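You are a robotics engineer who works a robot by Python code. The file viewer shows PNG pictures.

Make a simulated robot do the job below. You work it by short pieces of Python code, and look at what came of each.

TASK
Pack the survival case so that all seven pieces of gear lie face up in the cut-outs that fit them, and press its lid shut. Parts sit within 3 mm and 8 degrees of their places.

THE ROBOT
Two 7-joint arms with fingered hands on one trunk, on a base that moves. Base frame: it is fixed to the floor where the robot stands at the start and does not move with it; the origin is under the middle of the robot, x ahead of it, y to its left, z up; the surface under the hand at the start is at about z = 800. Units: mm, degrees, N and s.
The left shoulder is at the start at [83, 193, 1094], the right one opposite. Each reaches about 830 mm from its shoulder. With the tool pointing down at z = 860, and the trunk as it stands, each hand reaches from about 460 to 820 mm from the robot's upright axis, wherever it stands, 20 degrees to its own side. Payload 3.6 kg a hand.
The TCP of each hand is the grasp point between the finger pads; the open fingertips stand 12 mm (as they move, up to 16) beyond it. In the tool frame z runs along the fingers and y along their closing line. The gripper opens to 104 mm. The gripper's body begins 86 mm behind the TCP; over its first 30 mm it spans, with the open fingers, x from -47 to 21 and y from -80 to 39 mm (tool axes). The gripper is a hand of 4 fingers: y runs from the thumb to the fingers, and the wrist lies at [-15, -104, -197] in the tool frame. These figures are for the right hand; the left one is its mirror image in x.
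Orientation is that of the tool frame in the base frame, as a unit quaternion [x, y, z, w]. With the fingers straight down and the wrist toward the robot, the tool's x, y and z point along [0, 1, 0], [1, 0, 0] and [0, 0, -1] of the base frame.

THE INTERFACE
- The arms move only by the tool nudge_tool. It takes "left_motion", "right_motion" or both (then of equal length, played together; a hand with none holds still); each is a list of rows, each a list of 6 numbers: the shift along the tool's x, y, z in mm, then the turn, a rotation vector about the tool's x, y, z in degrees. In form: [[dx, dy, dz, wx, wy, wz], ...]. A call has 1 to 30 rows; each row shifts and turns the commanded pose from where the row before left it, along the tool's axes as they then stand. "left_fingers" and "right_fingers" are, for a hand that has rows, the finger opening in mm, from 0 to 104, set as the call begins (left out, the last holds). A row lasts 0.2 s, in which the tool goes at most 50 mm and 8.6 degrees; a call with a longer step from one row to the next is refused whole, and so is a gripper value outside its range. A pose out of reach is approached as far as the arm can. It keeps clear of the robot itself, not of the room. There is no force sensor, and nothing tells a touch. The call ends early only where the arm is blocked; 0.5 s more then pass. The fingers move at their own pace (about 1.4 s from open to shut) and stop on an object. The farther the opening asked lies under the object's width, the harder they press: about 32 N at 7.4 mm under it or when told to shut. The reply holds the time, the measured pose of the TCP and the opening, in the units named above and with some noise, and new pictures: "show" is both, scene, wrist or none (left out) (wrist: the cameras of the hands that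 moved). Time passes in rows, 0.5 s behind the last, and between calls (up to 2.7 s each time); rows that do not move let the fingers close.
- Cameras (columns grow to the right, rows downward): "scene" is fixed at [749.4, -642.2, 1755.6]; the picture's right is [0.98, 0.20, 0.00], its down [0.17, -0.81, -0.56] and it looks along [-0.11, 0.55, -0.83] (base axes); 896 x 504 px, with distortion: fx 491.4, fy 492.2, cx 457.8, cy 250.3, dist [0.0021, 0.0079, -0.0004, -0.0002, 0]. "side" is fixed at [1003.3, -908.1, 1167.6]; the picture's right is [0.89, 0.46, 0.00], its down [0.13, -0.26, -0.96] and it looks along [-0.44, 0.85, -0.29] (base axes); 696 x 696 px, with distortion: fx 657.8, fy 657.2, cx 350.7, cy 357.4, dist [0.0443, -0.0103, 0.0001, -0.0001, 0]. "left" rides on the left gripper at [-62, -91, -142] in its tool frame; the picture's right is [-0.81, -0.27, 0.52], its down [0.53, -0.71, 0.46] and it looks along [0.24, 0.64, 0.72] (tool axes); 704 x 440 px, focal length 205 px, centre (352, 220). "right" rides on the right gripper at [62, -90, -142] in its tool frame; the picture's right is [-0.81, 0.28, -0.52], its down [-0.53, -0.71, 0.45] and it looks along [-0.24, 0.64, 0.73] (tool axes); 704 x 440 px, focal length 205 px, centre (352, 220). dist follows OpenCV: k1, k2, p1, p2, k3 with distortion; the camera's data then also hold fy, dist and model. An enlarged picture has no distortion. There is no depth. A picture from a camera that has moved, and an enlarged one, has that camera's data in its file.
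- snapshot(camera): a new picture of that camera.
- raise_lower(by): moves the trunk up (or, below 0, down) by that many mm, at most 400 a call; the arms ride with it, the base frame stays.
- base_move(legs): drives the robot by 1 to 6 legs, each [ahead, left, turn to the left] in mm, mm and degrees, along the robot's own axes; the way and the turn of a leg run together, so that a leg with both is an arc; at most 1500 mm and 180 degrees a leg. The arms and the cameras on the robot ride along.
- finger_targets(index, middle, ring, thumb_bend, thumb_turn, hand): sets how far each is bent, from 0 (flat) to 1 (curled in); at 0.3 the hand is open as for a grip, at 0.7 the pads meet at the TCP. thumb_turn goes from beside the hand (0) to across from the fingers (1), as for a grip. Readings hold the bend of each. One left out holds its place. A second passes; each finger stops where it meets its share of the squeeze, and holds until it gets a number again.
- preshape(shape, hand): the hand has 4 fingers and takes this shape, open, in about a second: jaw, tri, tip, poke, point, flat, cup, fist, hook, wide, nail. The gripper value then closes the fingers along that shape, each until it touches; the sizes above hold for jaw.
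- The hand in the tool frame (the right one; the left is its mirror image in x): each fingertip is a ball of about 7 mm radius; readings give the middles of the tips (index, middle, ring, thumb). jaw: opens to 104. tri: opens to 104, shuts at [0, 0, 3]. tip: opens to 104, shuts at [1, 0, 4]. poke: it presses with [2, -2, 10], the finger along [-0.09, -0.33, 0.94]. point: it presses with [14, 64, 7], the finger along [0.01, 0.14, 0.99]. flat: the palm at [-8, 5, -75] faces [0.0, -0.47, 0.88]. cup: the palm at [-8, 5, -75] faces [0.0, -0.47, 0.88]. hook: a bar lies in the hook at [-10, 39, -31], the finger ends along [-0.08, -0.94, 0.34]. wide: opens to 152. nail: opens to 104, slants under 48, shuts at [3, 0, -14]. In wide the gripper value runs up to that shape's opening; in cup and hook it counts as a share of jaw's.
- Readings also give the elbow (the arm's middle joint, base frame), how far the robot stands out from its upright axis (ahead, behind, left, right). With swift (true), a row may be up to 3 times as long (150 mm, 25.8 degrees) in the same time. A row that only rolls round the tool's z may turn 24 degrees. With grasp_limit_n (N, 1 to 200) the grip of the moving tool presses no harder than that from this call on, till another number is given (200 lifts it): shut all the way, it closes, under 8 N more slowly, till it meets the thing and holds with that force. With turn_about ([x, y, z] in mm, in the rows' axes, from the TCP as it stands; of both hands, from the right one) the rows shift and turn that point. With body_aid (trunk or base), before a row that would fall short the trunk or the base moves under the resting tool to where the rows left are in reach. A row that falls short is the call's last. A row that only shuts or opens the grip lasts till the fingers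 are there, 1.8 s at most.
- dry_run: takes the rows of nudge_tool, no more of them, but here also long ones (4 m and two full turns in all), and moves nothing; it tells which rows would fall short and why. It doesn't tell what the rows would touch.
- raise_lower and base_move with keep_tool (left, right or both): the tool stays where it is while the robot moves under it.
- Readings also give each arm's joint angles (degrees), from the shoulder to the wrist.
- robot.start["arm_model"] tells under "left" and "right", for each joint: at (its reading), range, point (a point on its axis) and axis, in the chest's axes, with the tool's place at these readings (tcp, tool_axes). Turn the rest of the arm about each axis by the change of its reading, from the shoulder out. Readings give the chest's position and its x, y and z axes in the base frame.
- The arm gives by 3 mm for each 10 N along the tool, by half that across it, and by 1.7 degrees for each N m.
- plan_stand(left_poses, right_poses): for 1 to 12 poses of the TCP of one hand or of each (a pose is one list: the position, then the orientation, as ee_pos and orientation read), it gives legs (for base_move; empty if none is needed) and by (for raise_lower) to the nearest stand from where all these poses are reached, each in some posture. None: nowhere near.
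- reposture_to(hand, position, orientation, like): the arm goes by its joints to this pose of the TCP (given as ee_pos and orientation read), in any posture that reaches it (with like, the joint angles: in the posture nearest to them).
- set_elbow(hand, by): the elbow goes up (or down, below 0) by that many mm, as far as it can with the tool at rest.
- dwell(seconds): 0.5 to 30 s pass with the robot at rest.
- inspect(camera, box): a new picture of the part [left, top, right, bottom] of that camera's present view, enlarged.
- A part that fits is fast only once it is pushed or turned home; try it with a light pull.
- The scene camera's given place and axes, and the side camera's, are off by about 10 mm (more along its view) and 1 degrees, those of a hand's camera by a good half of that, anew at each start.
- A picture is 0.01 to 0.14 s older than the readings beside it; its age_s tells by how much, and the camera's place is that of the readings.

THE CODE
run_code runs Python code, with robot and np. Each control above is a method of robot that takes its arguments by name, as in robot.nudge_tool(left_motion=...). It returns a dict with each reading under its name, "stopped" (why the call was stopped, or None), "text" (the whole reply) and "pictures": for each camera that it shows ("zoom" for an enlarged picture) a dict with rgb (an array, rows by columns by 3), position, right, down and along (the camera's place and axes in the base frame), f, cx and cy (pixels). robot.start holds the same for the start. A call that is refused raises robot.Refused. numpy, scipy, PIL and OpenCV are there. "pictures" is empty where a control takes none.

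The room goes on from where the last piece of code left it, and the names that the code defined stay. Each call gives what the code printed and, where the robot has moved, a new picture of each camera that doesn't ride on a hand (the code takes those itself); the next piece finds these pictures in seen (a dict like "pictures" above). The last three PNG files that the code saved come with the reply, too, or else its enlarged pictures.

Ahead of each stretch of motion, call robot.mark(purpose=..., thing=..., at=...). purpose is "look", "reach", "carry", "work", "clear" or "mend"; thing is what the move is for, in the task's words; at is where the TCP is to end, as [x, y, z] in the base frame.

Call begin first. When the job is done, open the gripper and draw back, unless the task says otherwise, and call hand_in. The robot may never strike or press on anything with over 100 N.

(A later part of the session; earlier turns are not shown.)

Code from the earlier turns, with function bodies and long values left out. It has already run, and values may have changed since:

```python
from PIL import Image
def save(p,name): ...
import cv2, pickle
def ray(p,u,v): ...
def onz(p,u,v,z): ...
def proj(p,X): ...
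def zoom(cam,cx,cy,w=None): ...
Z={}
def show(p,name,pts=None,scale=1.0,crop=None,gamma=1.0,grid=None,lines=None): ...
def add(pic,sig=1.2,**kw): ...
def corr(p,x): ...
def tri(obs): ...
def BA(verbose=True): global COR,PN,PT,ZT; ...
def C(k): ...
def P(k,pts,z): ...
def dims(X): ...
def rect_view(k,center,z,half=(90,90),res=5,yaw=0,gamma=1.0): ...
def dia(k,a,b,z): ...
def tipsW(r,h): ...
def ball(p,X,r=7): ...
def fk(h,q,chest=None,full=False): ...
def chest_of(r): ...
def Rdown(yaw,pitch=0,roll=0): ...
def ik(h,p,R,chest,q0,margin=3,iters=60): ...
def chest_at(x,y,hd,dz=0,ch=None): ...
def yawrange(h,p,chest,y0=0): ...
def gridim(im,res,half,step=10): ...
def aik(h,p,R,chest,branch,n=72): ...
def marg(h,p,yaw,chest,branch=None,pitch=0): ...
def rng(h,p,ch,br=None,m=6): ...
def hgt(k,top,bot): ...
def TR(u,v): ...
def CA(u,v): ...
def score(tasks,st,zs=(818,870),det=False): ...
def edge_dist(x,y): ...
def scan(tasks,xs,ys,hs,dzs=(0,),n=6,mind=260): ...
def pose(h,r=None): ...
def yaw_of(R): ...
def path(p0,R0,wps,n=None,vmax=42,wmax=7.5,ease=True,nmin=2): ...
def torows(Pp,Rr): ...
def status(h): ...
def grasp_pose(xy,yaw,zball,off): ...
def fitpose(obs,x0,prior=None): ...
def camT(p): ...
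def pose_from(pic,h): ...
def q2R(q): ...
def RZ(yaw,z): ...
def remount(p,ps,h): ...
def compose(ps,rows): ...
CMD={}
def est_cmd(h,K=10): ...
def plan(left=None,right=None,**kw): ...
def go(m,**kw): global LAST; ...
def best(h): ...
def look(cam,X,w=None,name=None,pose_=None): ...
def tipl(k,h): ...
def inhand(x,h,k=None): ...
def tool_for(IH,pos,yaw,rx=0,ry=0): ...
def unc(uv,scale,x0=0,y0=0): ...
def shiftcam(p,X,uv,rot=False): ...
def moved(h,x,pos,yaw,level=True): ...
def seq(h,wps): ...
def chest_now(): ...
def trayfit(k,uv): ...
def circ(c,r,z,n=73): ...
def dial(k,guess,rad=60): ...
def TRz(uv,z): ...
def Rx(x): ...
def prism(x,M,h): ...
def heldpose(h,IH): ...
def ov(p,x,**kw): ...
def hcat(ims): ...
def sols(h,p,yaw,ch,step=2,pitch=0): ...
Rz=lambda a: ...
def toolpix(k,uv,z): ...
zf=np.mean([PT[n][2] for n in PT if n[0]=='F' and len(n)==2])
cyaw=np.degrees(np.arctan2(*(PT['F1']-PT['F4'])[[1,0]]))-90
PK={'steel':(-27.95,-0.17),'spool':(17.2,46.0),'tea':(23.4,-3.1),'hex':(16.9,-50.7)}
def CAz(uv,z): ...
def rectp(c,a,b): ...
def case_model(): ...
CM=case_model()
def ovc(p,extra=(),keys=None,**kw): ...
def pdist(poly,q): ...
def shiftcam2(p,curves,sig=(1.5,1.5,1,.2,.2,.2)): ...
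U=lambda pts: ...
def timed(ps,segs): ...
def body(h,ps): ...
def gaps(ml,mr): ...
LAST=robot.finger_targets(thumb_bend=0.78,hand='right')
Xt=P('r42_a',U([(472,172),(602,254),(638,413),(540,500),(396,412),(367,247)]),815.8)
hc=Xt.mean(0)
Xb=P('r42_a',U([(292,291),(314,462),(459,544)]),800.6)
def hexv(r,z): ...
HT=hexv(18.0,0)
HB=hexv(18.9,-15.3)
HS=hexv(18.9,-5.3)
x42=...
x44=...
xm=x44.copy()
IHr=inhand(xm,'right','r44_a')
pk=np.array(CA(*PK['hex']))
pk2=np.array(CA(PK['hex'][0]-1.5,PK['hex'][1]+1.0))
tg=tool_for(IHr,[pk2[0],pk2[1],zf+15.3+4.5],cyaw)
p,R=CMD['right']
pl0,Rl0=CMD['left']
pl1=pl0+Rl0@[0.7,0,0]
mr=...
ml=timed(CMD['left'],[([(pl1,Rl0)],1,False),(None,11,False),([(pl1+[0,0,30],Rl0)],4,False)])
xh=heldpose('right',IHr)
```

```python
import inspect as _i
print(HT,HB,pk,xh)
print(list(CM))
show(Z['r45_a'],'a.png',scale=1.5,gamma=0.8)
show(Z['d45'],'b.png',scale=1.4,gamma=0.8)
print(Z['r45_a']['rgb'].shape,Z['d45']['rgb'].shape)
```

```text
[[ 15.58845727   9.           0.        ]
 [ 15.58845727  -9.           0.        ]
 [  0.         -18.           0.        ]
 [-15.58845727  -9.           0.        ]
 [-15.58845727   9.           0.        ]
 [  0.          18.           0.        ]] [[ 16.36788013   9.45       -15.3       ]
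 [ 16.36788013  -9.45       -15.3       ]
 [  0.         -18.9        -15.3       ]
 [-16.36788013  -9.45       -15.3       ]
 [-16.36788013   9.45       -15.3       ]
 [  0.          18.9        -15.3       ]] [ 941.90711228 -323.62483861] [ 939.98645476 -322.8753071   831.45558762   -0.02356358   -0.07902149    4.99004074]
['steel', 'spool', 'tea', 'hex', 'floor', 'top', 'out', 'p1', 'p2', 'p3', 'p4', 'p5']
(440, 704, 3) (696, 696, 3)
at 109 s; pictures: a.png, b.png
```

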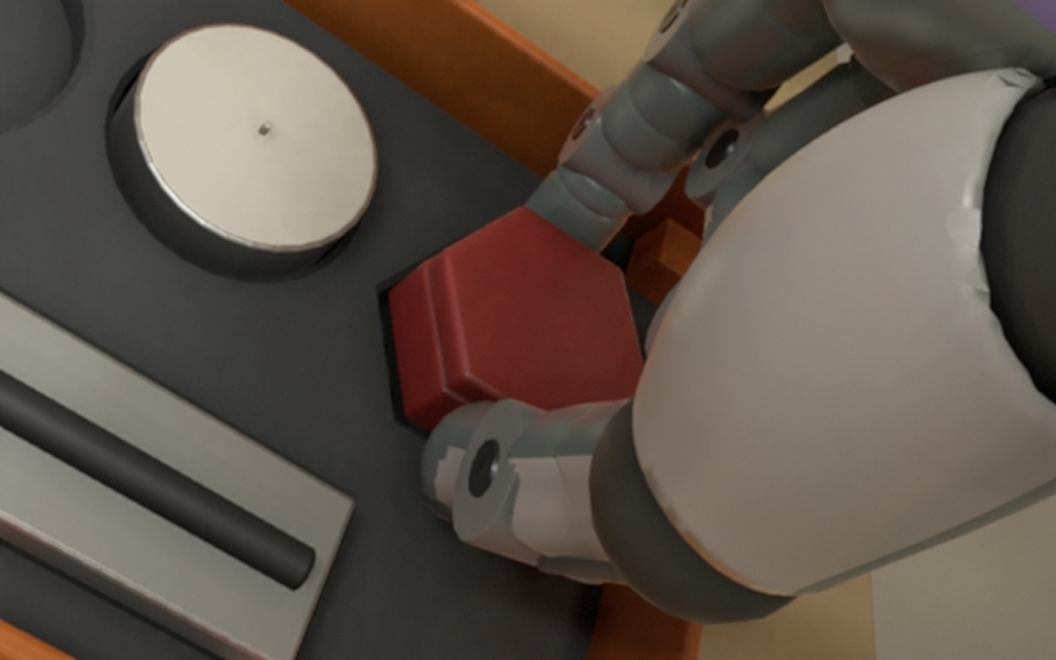

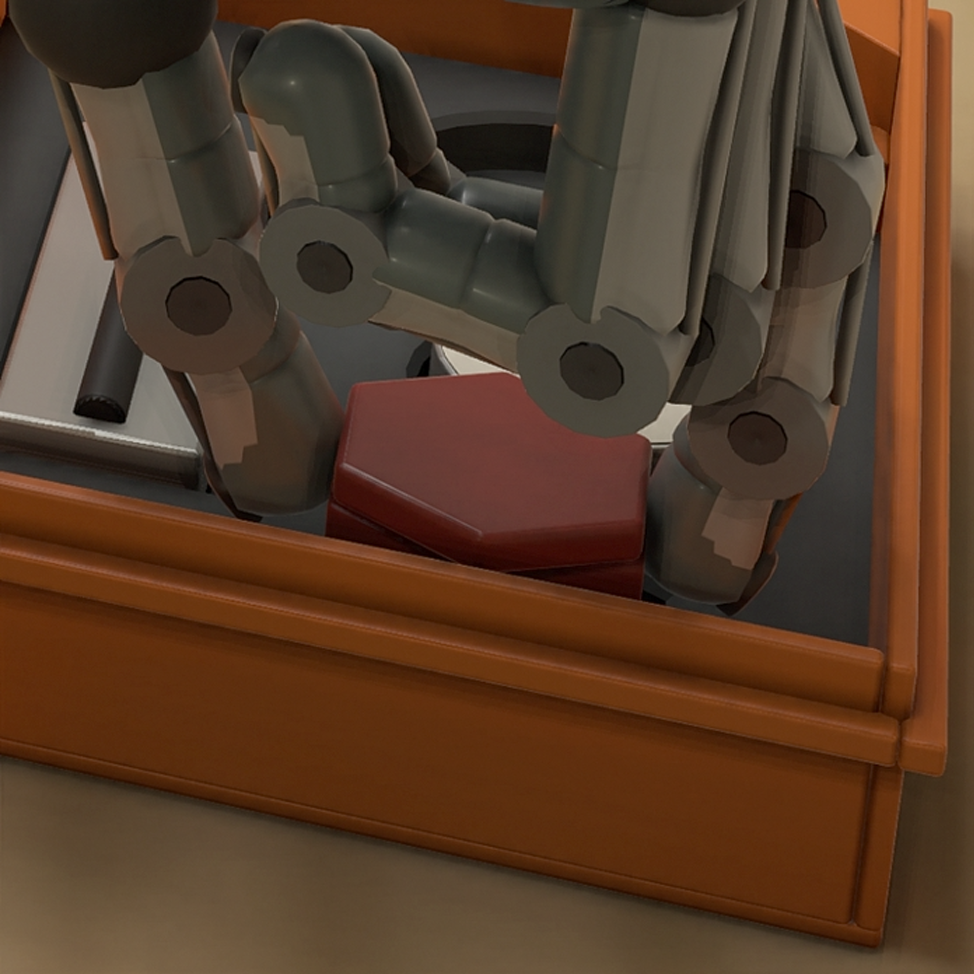

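```python
pr=C('r45_a'); pd=C('d45')
print(CM['hex'].round(1)); print(CM['steel'].round(1))
print('hex pocket proj',((proj(pr,CM['hex'])+.5)*1.5).round(0))
def hexw(x,M): return M@Rx(x).T+x[:3]
print('top pred',((proj(pr,hexw(xh,HT))+.5)*1.5).round(0)); print('bot pred',((proj(pr,hexw(xh,HB))+.5)*1.5).round(0))
print('top pred d',((proj(pd,hexw(xh,HT))+.5)*1.4).round(0))
ovc(pr,extra=[np.vstack([hexw(xh,HT),hexw(xh,HT)[:1]]),np.vstack([hexw(xh,HB),hexw(xh,HB)[:1]])],scale=1.5,gamma=0.8)
Image.fromarray(ovc(pr,extra=[np.vstack([hexw(xh,HT),hexw(xh,HT)[:1]]),np.vstack([hexw(xh,HB),hexw(xh,HB)[:1]])],scale=1.5,gamma=0.8)).save('a.png')
Image.fromarray(ovc(pd,extra=[np.vstack([hexw(xh,HT),hexw(xh,HT)[:1]])],scale=1.4,gamma=0.8)).save('b.png')
```

```text
[[ 959.  -311.7  812.2]
 [ 940.1 -302.9  812.2]
 [ 923.1 -314.8  812.2]
 [ 924.9 -335.5  812.2]
 [ 943.7 -344.3  812.2]
 [ 960.7 -332.4  812.2]
 [ 959.  -311.7  812.2]]
[[ 875.6 -238.6  812.2]
 [ 903.3 -236.2  812.2]
 [ 910.2 -315.7  812.2]
 [ 882.5 -318.   812.2]
 [ 875.6 -238.6  812.2]]
hex pocket proj [[466. 240.]
 [377. 291.]
 [395. 425.]
 [512. 495.]
 [594. 428.]
 [568. 306.]
 [466. 240.]]
top pred [[527. 208.]
 [622. 270.]
 [648. 383.]
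 [575. 443.]
 [468. 377.]
 [448. 254.]]
bot pred [[473. 245.]
 [568. 307.]
 [592. 420.]
 [516. 482.]
 [409. 417.]
 [391. 294.]]
top pred d [[651. 429.]
 [643. 513.]
 [485. 525.]
 [342. 454.]
 [357. 373.]
 [509. 362.]]
at 109 s; pictures: a.png, b.png
```

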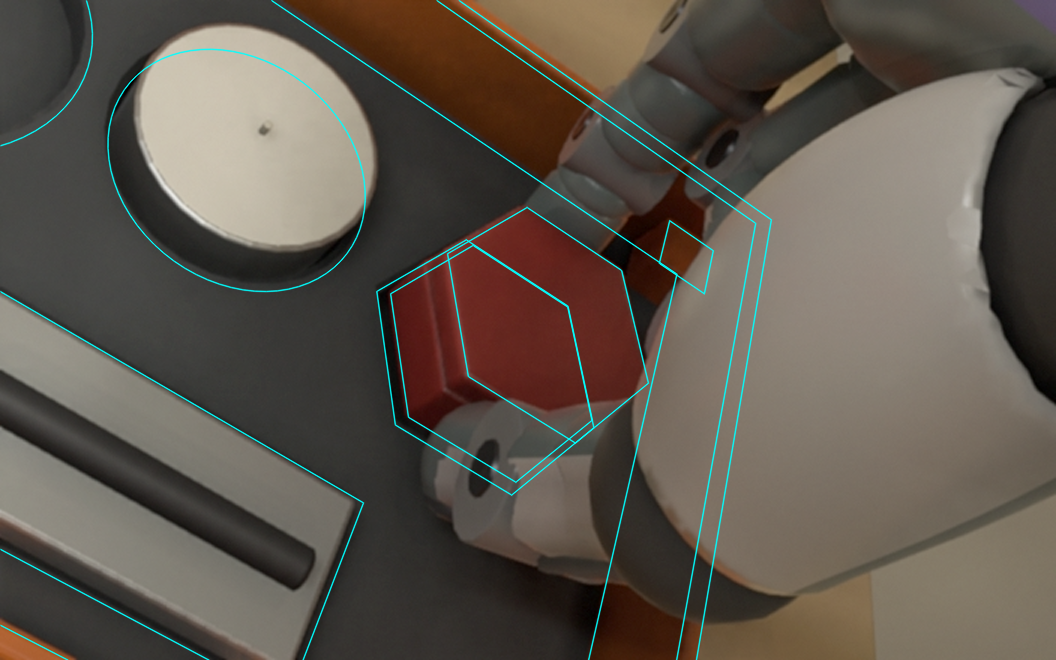

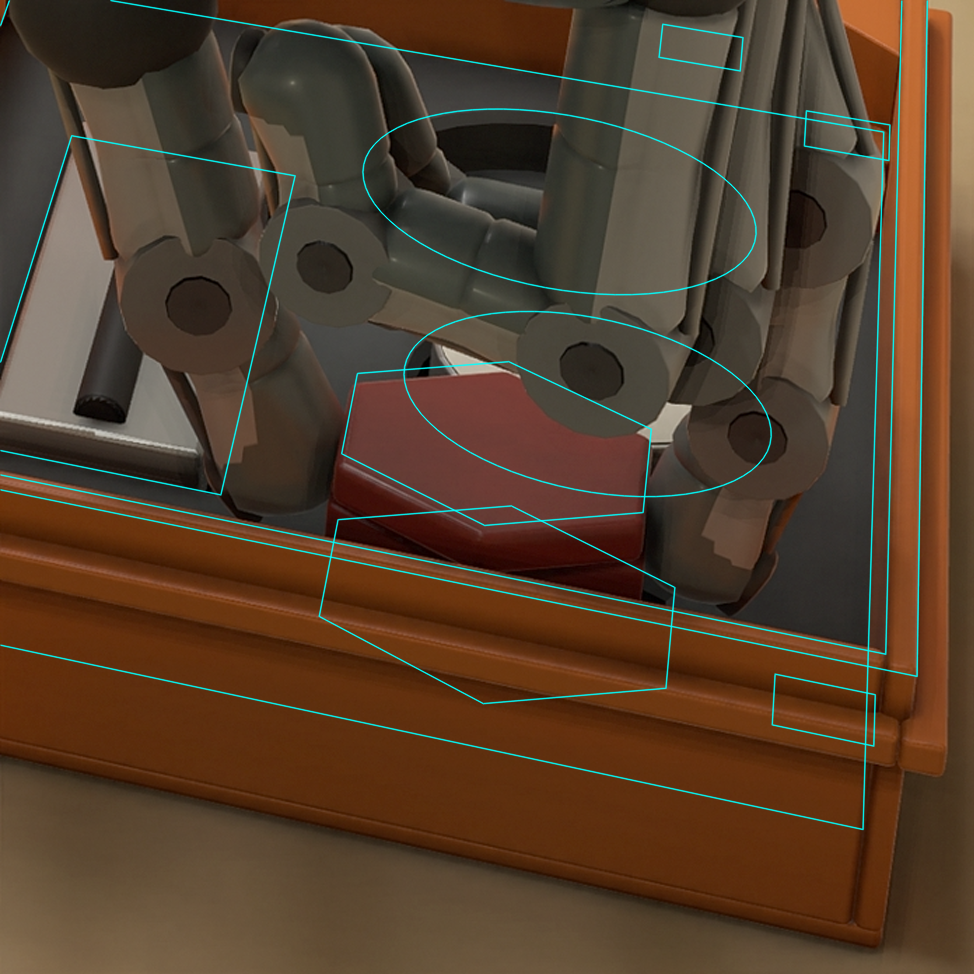

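```python
show(Z['r45_a'],'a.png',scale=3,crop=(40,10,400,330),gamma=0.5)
pr2=shiftcam2(pr,[(CM['floor'],U([(286,0),(400,82),(540,178),(590,625),(598,590)])),(CM['hex'],U([(377,287),(394,418),(385,350),(410,268)])),(CM['top'],U([(455,0)]))])
x=fitpose([(pr2,HT[[0,1,4,5]],U([(524,206),(623,268),(467,372),(443,250)])),(pr2,HB[[5,4]],U([(388,293),(404,417)])),(pd,HT[[0,1,2,3,4,5]],unc([(650,438),(641,518),(480,535),(340,462),(352,383),(512,373)],1.4))],xh,prior=[3,3,3,1,1,3])
print(x[:2]-pk)
x1=fitpose([(pr,HT[[0,1,4,5]],U([(524,206),(623,268),(467,372),(443,250)])),(pr,HB[[5,4]],U([(388,293),(404,417)]))],xh,prior=[3,3,3,1,1,3])
```

```text
cam shift [-0.58 -0.34 -0.3 ] [-0.06 -0.01 -0.49] res [-0.7  1.2  1.   0.9  1.2 -0.3  0.3 -0.1 -1.8 -3. ]
fit [ 939.96 -323.24  830.48   -0.8    -0.36    4.73] sd [0.05 0.08 0.07 0.26 0.27 0.19] maxres 3.41
[-1.95188512  0.38095261]
fit [ 938.66 -321.89  833.31   -0.85    0.83    4.42] sd [0.64 0.27 0.82 0.55 0.55 0.38] maxres 1.09
at 109 s; pictures: a.png
```

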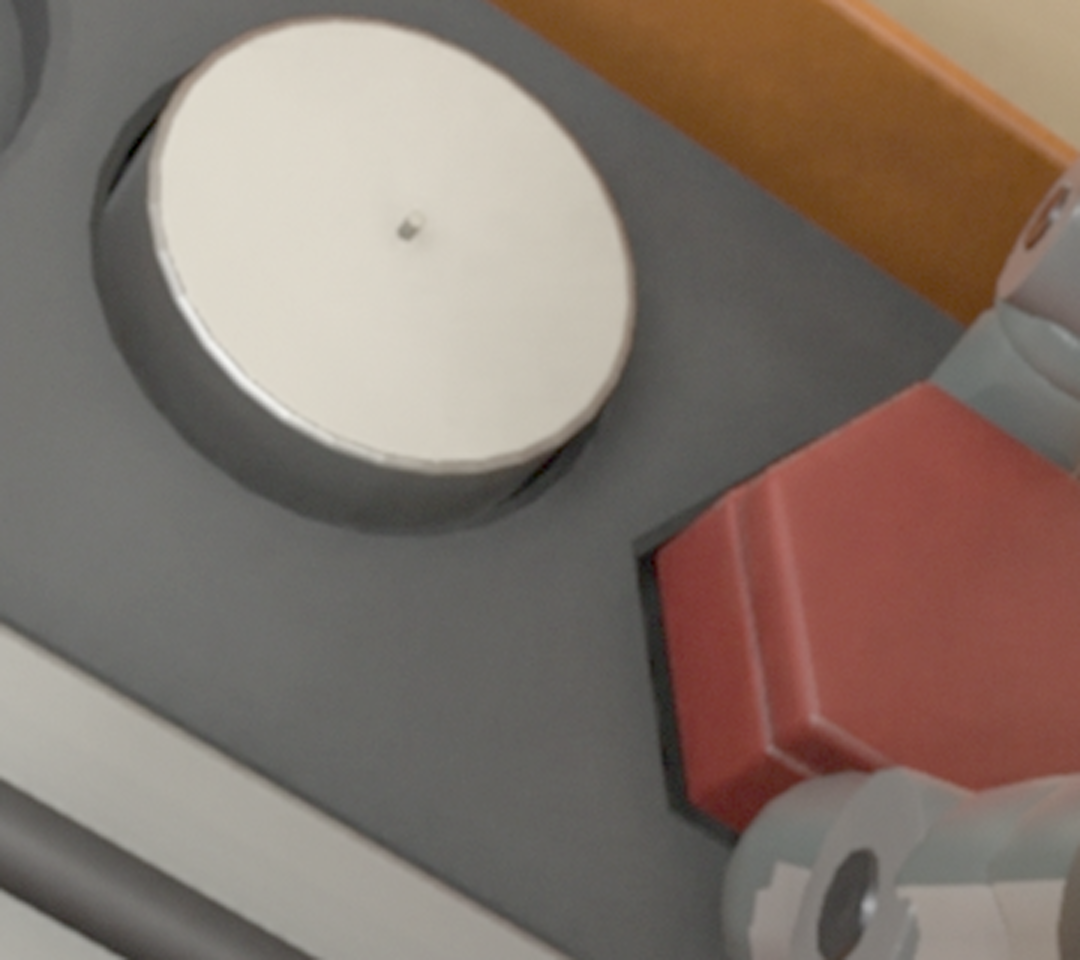

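```python
p,R=CMD['right']
tgt=p+np.array([1.8,-0.4,-3.6])
robot.mark(purpose='carry',thing='hexagonal tin',at=tgt.round(1).tolist())
go(seq('right',[(p+np.array([1.8,-0.4,-1.6]),R),(tgt,R)]))
look('right',[pk[0]-8,pk[1]+15,815],w=240,name='r46_a'); look('side',[pk[0],pk[1],825],name='d46')
show(Z['r46_a'],'a.png',scale=1.5,gamma=0.6); show(Z['d46'],'b.png',scale=1.4,gamma=0.7)
```

```text
t 109.8 stopped None rows [2]
right pos [ 929.  -325.5  824.5] err [-0.2 -0.5 -1.3] rot err [ 0.05 -0.08  0.1 ] yaw 5.8 open 29.3 
  tips [[0.2, 36.1, 3.9], [-9.3, -4.1, -47.2], [-24.8, -6.4, -56.2], [0.9, -8.5, 3.2]] q [123.8, 26.6, -106.2, 76.8, -116.6, 47.4, -124.9] elbow [604.5, -530.3, 1090.7]
at 110 s; pictures: scene, side, a.png, b.png
```

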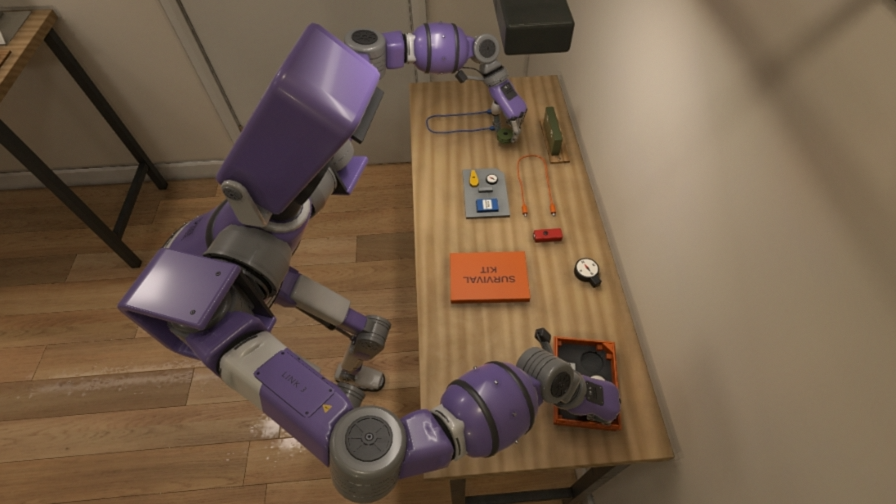

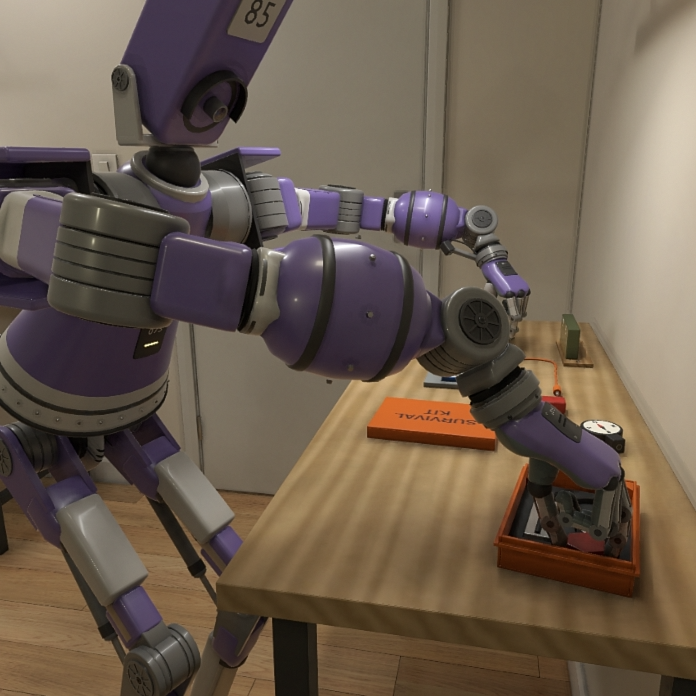

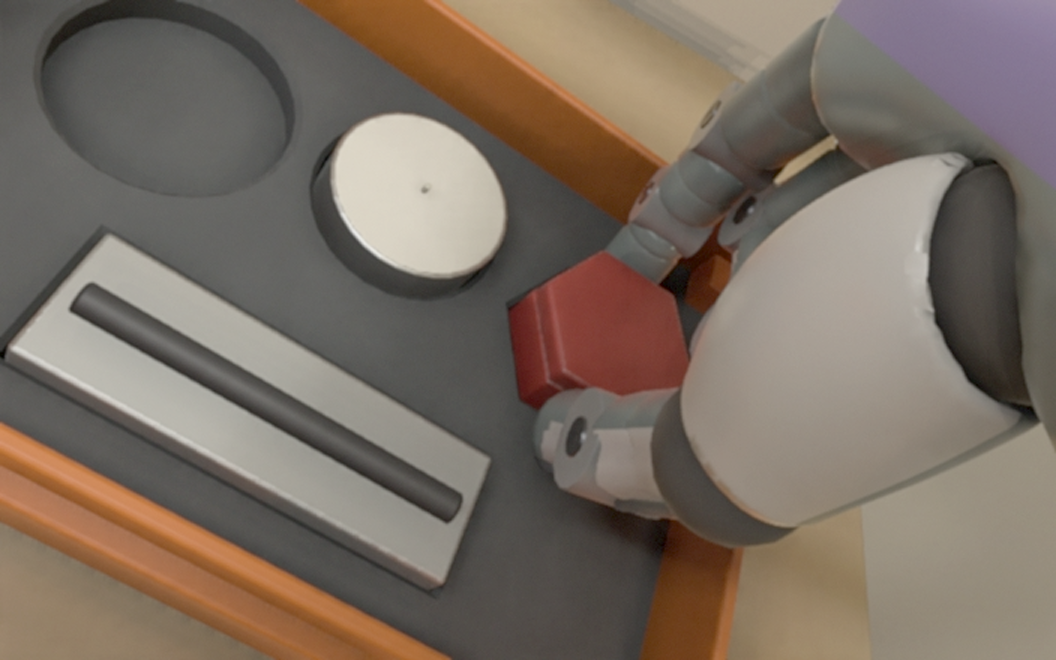

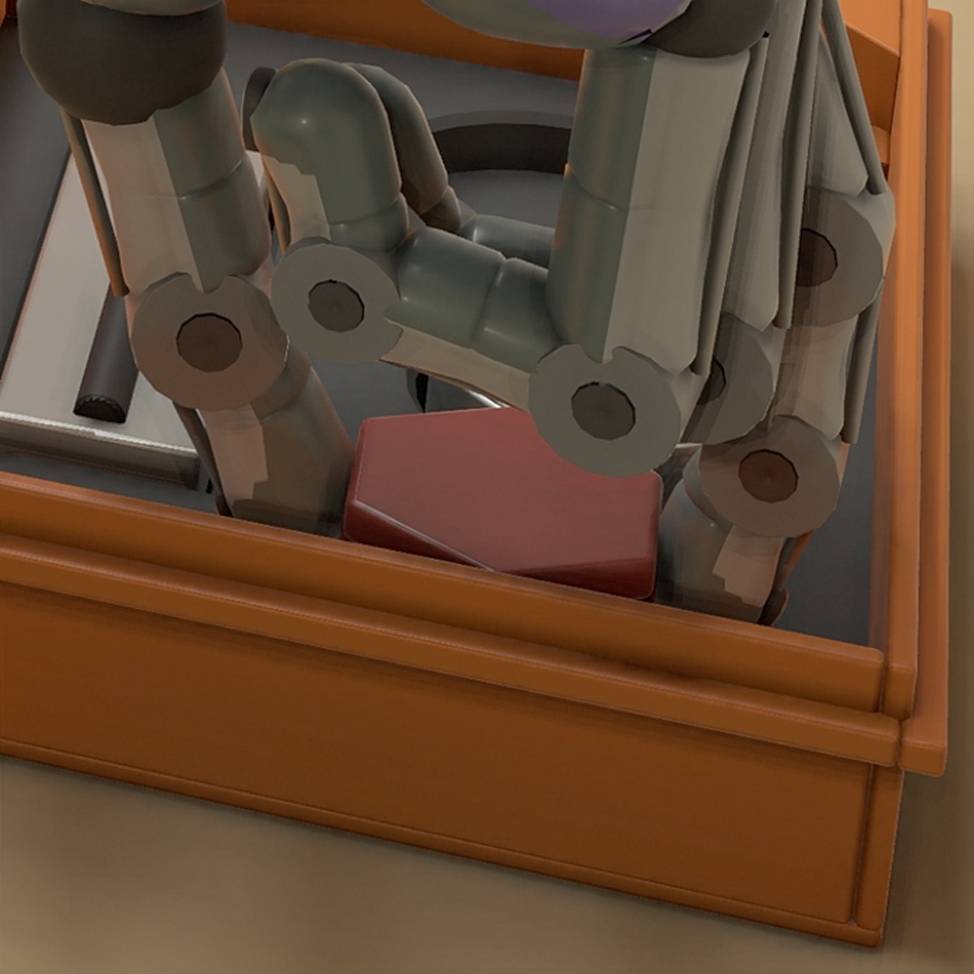

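```python
pd=C('d46'); pr=C('r46_a')
x=fitpose([(pd,HT[[0,1,2,3,4]],unc([(661,474),(652,555),(490,571),(349,499),(362,419)],1.4))],np.r_[pk,826.9,-0.5,0,4.8],prior=[1,0.5,1,1,1,3])
print(x[:2]-pk)
show(Z['r46_a'],'a.png',scale=5,crop=(300,140,500,300),gamma=0.5)
```

```text
fit [ 941.39 -323.85  826.72   -0.54   -0.79    4.79] sd [0.08 0.47 0.29 0.38 0.35 0.33] maxres 1.88
[-0.52086461 -0.22997266]
at 110 s; pictures: a.png
```

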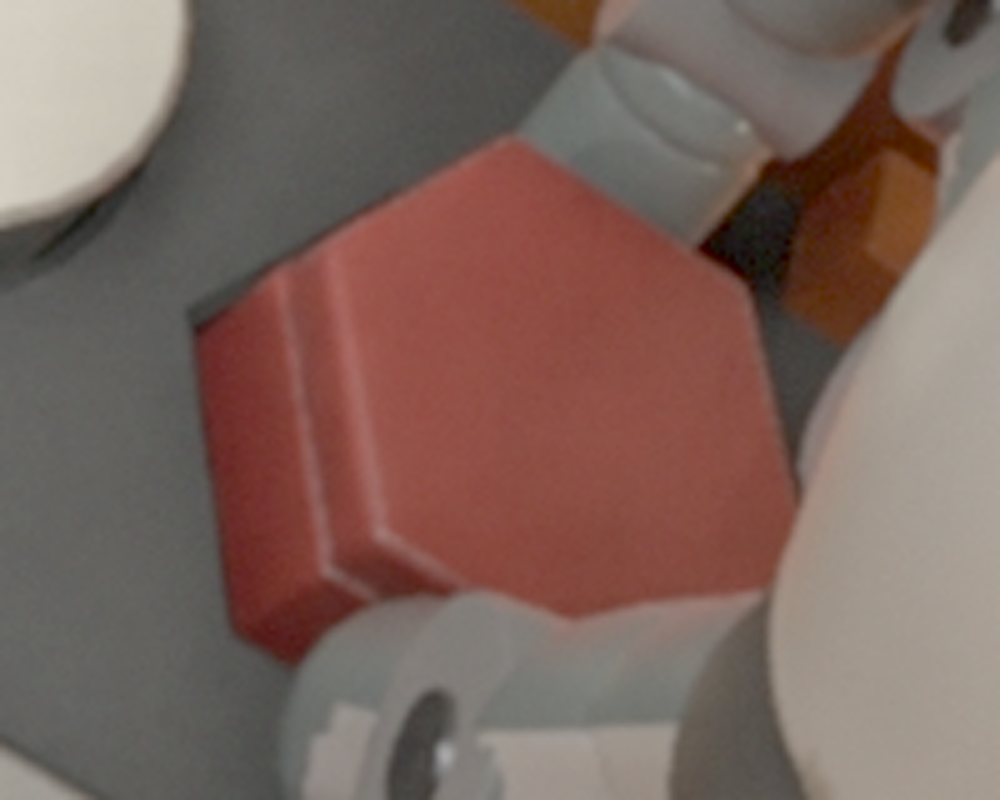

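```python
robot.mark(purpose='clear',thing='hexagonal tin',at=[929,-325,880])
LAST=robot.finger_targets(thumb_bend=0.63,hand='right')
print(LAST['right_fingertips'],LAST['right_bend'],LAST['right_ee_pos'],LAST['stopped'])
look('right',[pk[0]-8,pk[1]+15,815],w=160,name='r47_a'); look('side',[pk[0],pk[1],825],name='d47')
show(Z['r47_a'],'a.png',scale=1.5,gamma=0.6); show(Z['d47'],'b.png',scale=1.4,gamma=0.7)
```

```text
[[0.2, 36.1, 3.9], [-9.3, -4.1, -47.2], [-24.8, -6.4, -56.2], [1.2, -14.2, 2.5]] [0.47, 0.93, 0.95, 0.63, 1.0] [929.3, -325.8, 824.8] None
at 111 s; pictures: scene, side, a.png, b.png
```

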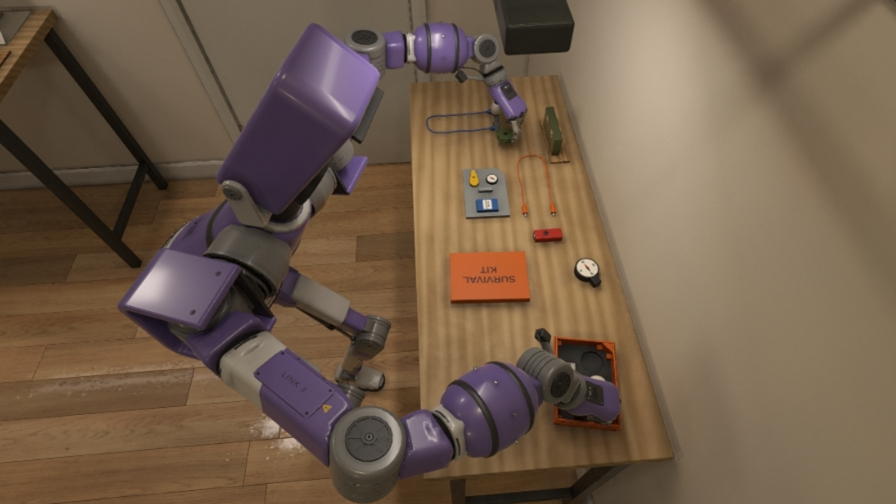

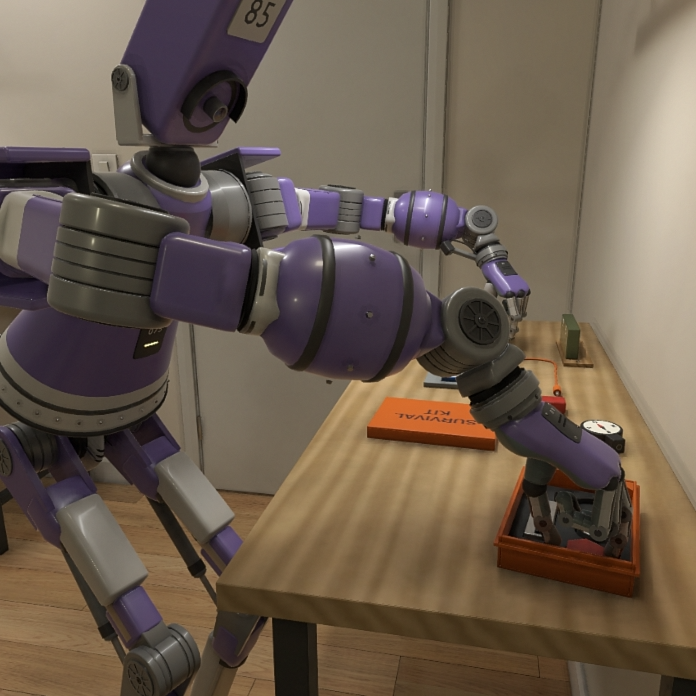

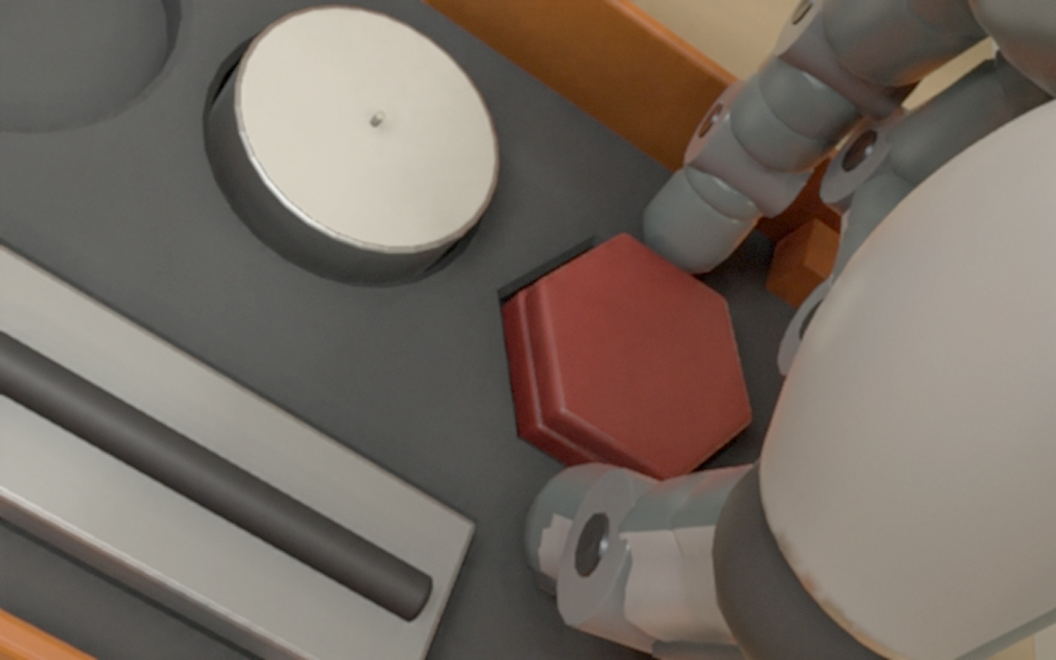

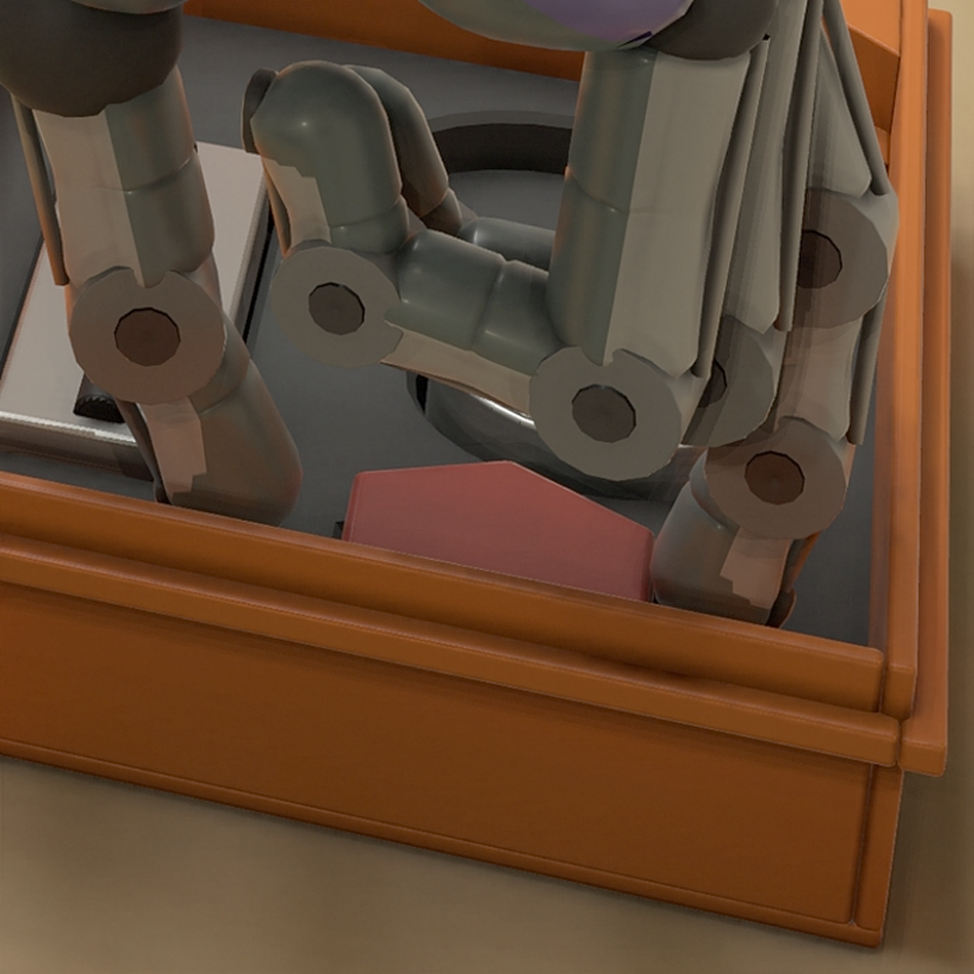

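```python
pd=C('d47')
x=fitpose([(pd,HT[[0,4,5]],unc([(653,532),(358,474),(510,461)],1.4))],np.r_[pk,819.8,0,0,4.9],prior=[1,0.3,2,1,1,3])
def toolplane(p,pt,Rt,xo=0,yr=(-50,65),zr=(-50,15),res=8,gamma=0.6,tips=None):
    ys=np.arange(yr[0],yr[1],1/res); zs=np.arange(zr[0],zr[1],1/res)
    a,b=np.meshgrid(ys,zs); X=np.stack([np.full_like(a,xo),a,b],-1).reshape(-1,3)@Rt.T+pt
    uv=proj(p,X).reshape(*a.shape,2).astype(np.float32)
    im=cv2.remap(p['rgb'],uv[...,0],uv[...,1],cv2.INTER_CUBIC); im=(255*(im/255.)**gamma).astype(np.uint8)
    for y in range(int(np.ceil(yr[0]/10))*10,yr[1],10):
        c=int((y-yr[0])*res); cv2.line(im,(c,0),(c,im.shape[0]),(0,200,200),1); cv2.putText(im,str(y),(c+2,12),0,0.45,(0,255,0),1)
    for z in range(int(np.ceil(zr[0]/10))*10,zr[1],10):
        c=int((z-zr[0])*res); cv2.line(im,(0,c),(im.shape[1],c),(0,200,200),1); cv2.putText(im,str(z),(2,c-2),0,0.45,(0,255,0),1)
    for t in tips or []: cv2.circle(im,(int((t[1]-yr[0])*res),int((t[2]-zr[0])*res)),7*res,(255,0,0),1)
    return im
pt,Rt=best('right')
im1=toolplane(C('d47'),pt,Rt,tips=[[0.2,36.1,3.9],[1.2,-14.2,2.5]])
im0=toolplane(C('d45'),pt+[-1.6,0.3,3.7],Rt,tips=[[0,34,4.3],[0.9,-8.5,3.2]])
Image.fromarray(np.vstack([im0,im1])).save('a.png')
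p=look('side',CMD['left'][0]+[0,0,10],name='d47L'); show(p,'b.png',scale=1.4,gamma=0.7)
p=look('scene',CMD['left'][0]+[0,0,10],name='s47L'); show(p,'c.png',scale=1.2,gamma=0.7)
print(CM['top'].round(1)); print([ (k,CM[k].round(1).tolist()) for k in ['p1','p2','p3','p4','p5']])
```

```text
fit [ 941.42 -323.66  819.28    0.3     0.08    5.17] sd [0.22 0.3  0.26 0.81 0.62 0.94] maxres 0.86
[[ 859.  -199.6  833.1]
 [ 968.6 -190.1  833.1]
 [ 982.4 -349.5  833.1]
 [ 872.8 -359.   833.1]
 [ 859.  -199.6  833.1]]
[('p1', [[960.3, -208.8, 822.2], [970.1, -208.0, 822.2], [970.9, -217.7, 822.2], [961.1, -218.6, 822.2], [960.3, -208.8, 822.2]]), ('p2', [[940.9, -192.5, 822.2], [950.7, -191.7, 822.2], [951.5, -201.4, 822.2], [941.8, -202.3, 822.2], [940.9, -192.5, 822.2]]), ('p3', [[859.0, -199.6, 822.2], [868.8, -198.8, 822.2], [869.6, -208.5, 822.2], [859.9, -209.4, 822.2], [859.0, -199.6, 822.2]]), ('p4', [[872.0, -349.2, 822.2], [881.7, -348.4, 822.2], [882.6, -358.2, 822.2], [872.8, -359.0, 822.2], [872.0, -349.2, 822.2]]), ('p5', [[971.8, -340.6, 822.2], [981.5, -339.8, 822.2], [982.4, -349.5, 822.2], [972.6, -350.4, 822.2], [971.8, -340.6, 822.2]])]
at 111 s; pictures: a.png, b.png, c.png
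```

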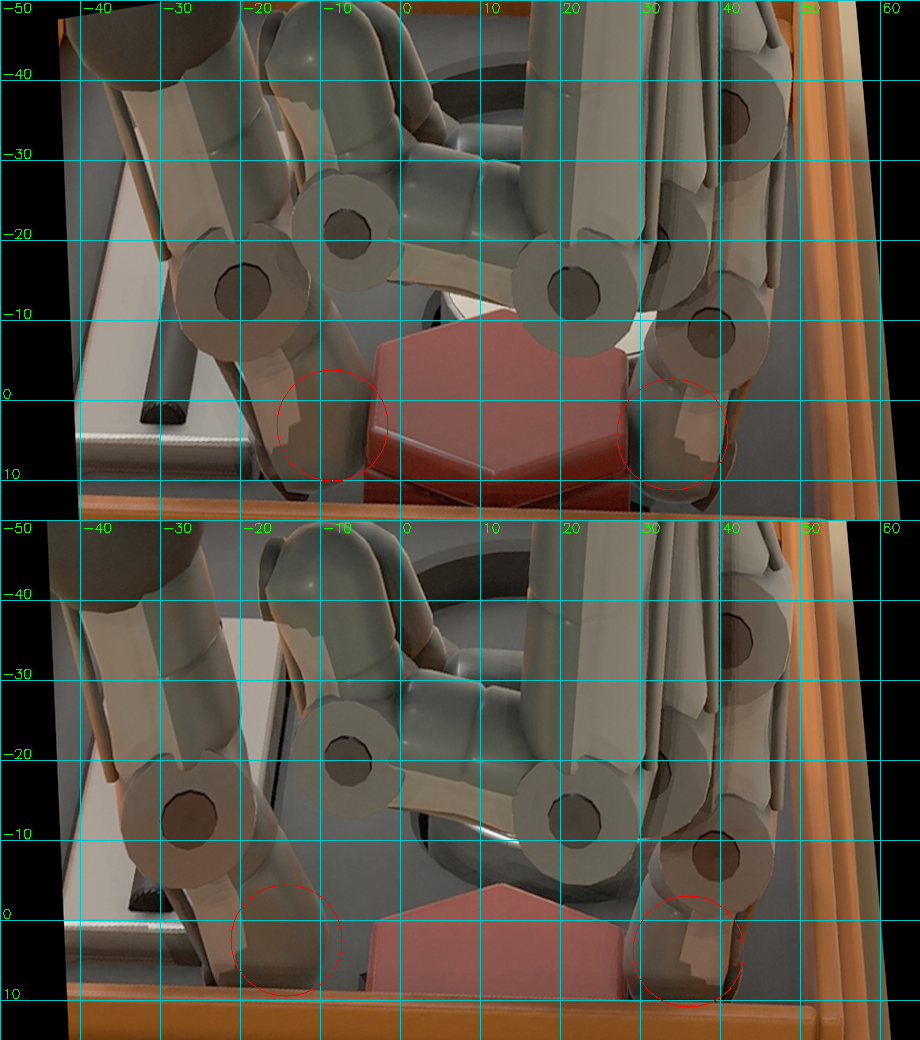

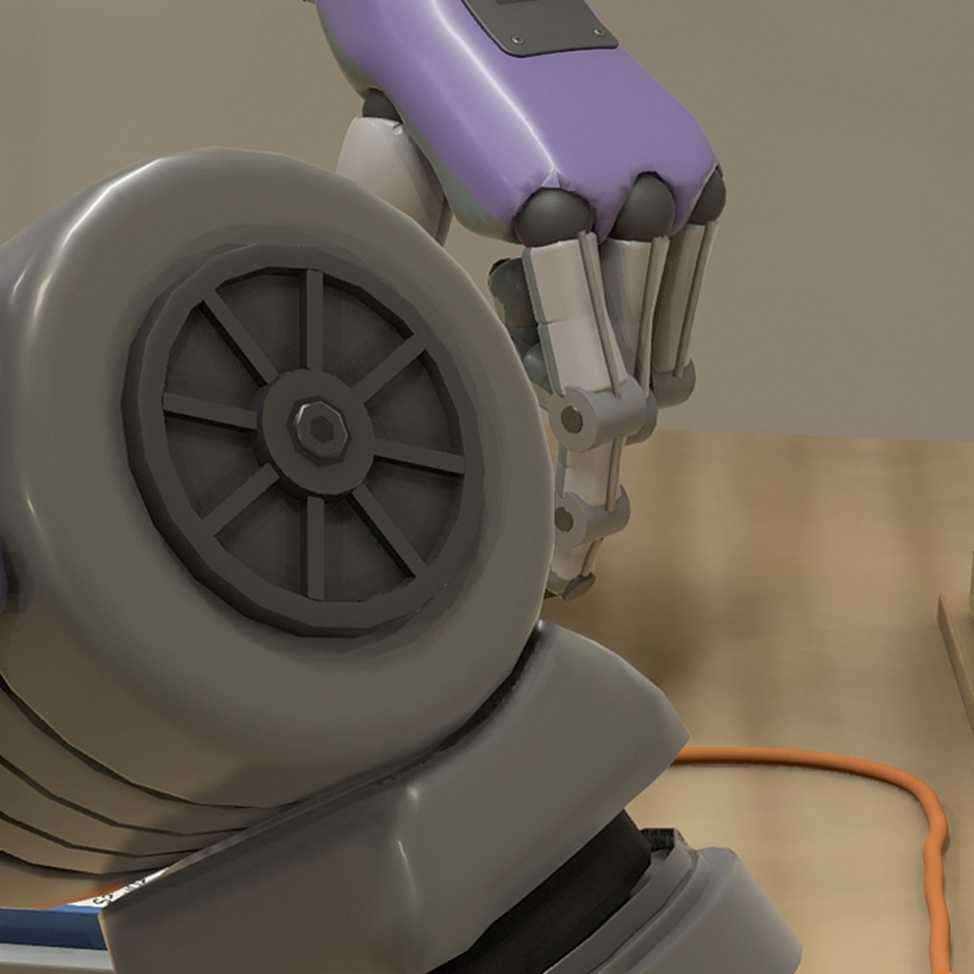

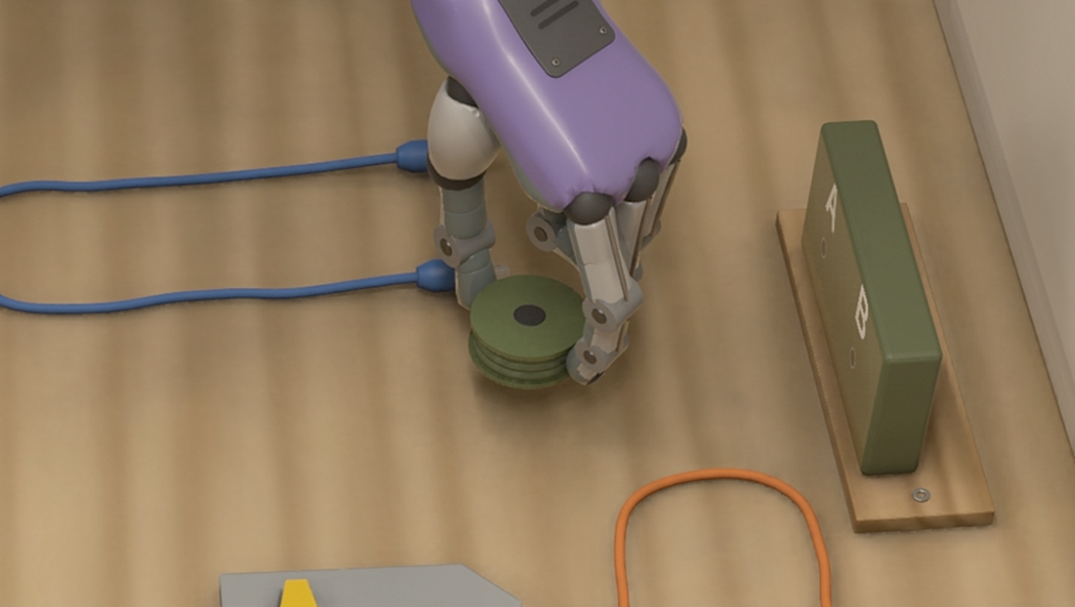

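```python
pl,Rl=CMD['left']; pr_,Rr=CMD['right']
sp=np.array(CA(*PK['spool']))[:2]; print(sp)
Rs=Rdown(-39,-1.2)
IHs=np.array([1.0,-0.5,-3.6])
hov=np.r_[sp,zf+15.5+8]-Rs@IHs+np.array([1.0,-0.5,0]); print('hover',hov)
m1={'right_motion':timed(CMD['right'],[([(pr_+[0,0,8],Rr)],1,False),([(pr_+[-3,0,50],Rr)],2,False)]),
    'left_motion':timed(CMD['left'],[([(pl+[0,0,8],Rl)],1,False),([(pl+[4,-10,38],Rl)],2,False)])}
A={h:compose(CMD[h],m1[h+'_motion']) for h in CMD}
Rp=Rdown(22,0); park=np.array([735,-455,905.])
m2={'left_motion':timed(A['left'],[([(np.r_[hov[:2]+[-14,32],884],Rs),(hov+[0,0,26],Rs)],18,True),([(hov,Rs)],3,True)]),
    'right_motion':timed(A['right'],[([(park,Rp)],8,True),(None,13,0)])}
for k in m2: print(k,len(m2[k]),np.linalg.norm(np.array(m2[k])[:,:3],axis=1).round(0))
d=robot.dry_run(left_motion=m1['left_motion']+m2['left_motion'],right_motion=m1['right_motion']+m2['right_motion']); print(d['text'])
print(gaps(m1['left_motion']+m2['left_motion'],m1['right_motion']+m2['right_motion']))
```

```text
[ 933.87693145 -227.25837039]
hover [ 934.69468997 -228.89755371  832.11220688]
left_motion 21 [28. 49. 47. 45. 44. 42. 41. 39. 38. 36. 35. 34. 33. 32. 30. 29. 26. 14. 10. 10.  6.]
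right_motion 21 [19. 35. 35. 35. 35. 35. 28. 14.  0.  0.  0.  0.  0.  0.  0.  0.  0.  0.  0.  0.  0.]
every row is in reach
left fingertips at the last pose, as now bent (base frame): [[955.0, -245.0, 828.0], [936.0, -219.0, 888.0], [945.0, -205.0, 895.0], [912.0, -211.0, 828.0]]
right fingertips at the last pose, as now bent (base frame): [[768.0, -441.0, 901.0], [735.0, -465.0, 952.0], [738.0, -481.0, 961.0], [721.0, -460.0, 902.0]]
[630, 630, 625, 621, 604, 578, 557, 543, 534, 512, 491, 466, 435, 406, 379, 354, 332, 312, 288, 264, 243, 233, 231, 230, 229]
at 111 s; pictures: scene, side
```

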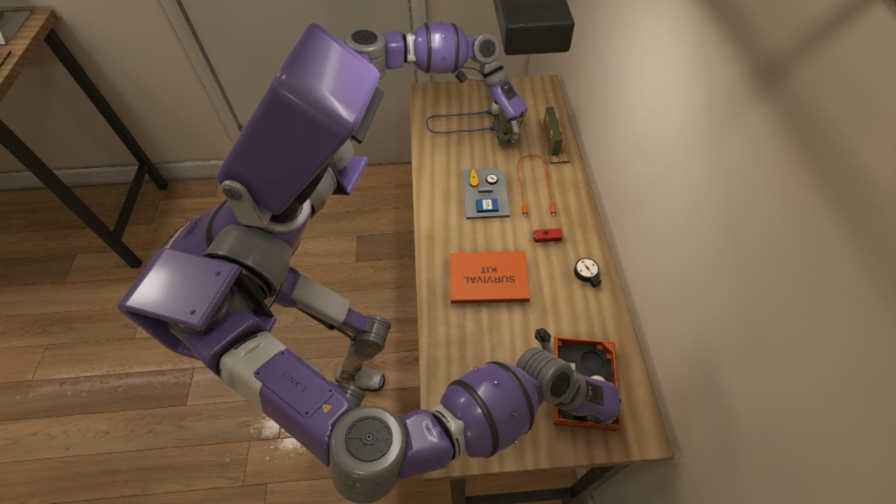

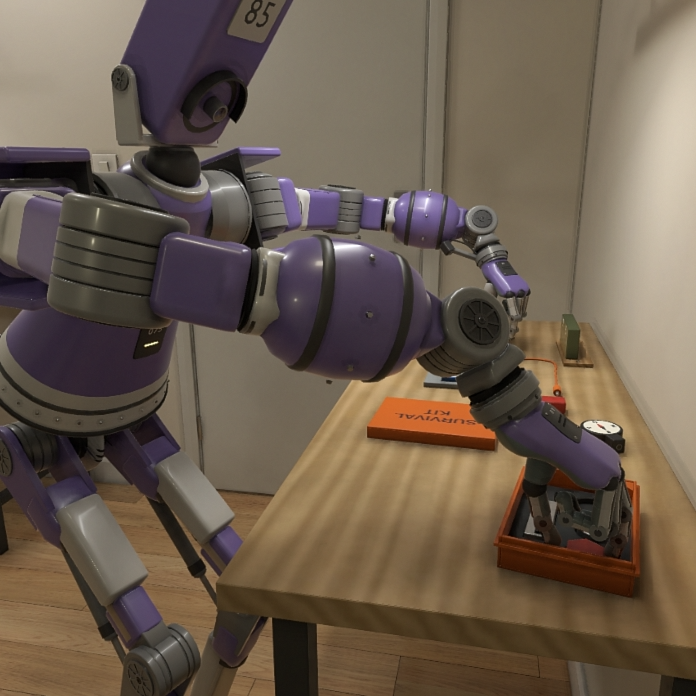

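```python
top=np.r_[hov[:2]+[-14,32],884]
mid=(A['left'][0]+top)/2+[0,0,6]
m2={'left_motion':timed(A['left'],[([(A['left'][0]*0.85+top*0.15+[0,0,3],Rdown(-35.5,-1.2)),(mid,Rdown(-37,-1.2)),(A['left'][0]*0.15+top*0.85+[0,0,3],Rdown(-38.5,-1.2)),(top,Rs),(hov+[0,0,26],Rs)],20,True),([(hov,Rs)],3,True)]),
    'right_motion':timed(A['right'],[([(park,Rp)],8,True),(None,15,0)])}
print(np.linalg.norm(np.array(m2['left_motion'])[:,:3],axis=1).round(0))
robot.mark(purpose='carry',thing='spool of line',at=hov.round(1).tolist())
go(m1)
go(m2,right_fingers=70)
look('left',np.r_[sp,815]+[0,-10,0],w=170,name='l48_a'); look('side',np.r_[sp,828],name='d48'); look('scene',np.r_[sp,825],name='s48')
show(Z['l48_a'],'a.png',scale=1.5,gamma=0.7); show(Z['d48'],'b.png',scale=1.4,gamma=0.7); show(Z['s48'],'c.png',scale=1.5,gamma=0.7)
```

```text
[18. 33. 34. 34. 35. 35. 36. 36. 35. 35. 36. 36. 35. 35. 34. 35. 34. 29. 24. 13. 10. 10.  6.]
t 112.1 stopped None rows [3, 3]
right pos [ 927.6 -323.8  874.7] err [ 1.4  1.2 -1.1] rot err [ 0.14 -0.32  0.01] yaw 5.7 open 36.4 
  tips [[-0.6, 35.0, 4.0], [-9.3, -4.1, -47.2], [-24.8, -6.4, -56.2], [-0.3, -16.0, 2.7]] q [128.8, 27.7, -103.9, 79.2, -112.0, 52.2, -127.5] elbow [598.9, -539.6, 1116.3]
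left pos [681.5 351.4 880.9] err [1.3 1.5 0.3] rot err [ 0.09 -0.1   0.03] yaw -35.0 open 41.1 
  tips [[-0.5, 25.7, 4.4], [8.4, -4.5, -55.5], [24.8, -4.9, -62.4], [0.0, -28.6, 3.8]] q [139.2, 103.7, -104.3, 79.7, 118.3, -69.1, -59.7] elbow [339.2, 301.5, 1075.3]
t 117.1 stopped None rows [23, 23]
left pos [ 934.3 -229.7  832.1] err [-0.4 -0.8  0. ] rot err [ 0.07 -0.03  0.19] yaw -38.8 open 41.1 
  tips [[-0.5, 25.7, 4.4], [8.4, -4.5, -55.5], [24.8, -4.9, -62.4], [0.0, -28.6, 3.8]] q [124.0, 20.8, -106.3, 68.6, 84.3, -38.8, 19.9] elbow [661.1, 48.0, 1091.4]
right pos [ 736.7 -456.   904.8] err [ 1.7 -1.  -0.2] rot err [-0.09  0.06  0.17] yaw 22.2 open 68.3 
  tips [[-0.6, 41.4, 3.0], [-9.3, -4.1, -47.2], [-24.8, -6.4, -56.2], [-0.1, -42.3, 2.7]] q [137.9, 72.1, -106.0, 121.9, -103.8, 52.6, -151.4] elbow [420.4, -690.3, 1118.7]
at 117 s; pictures: scene, side, a.png, b.png, c.png
```

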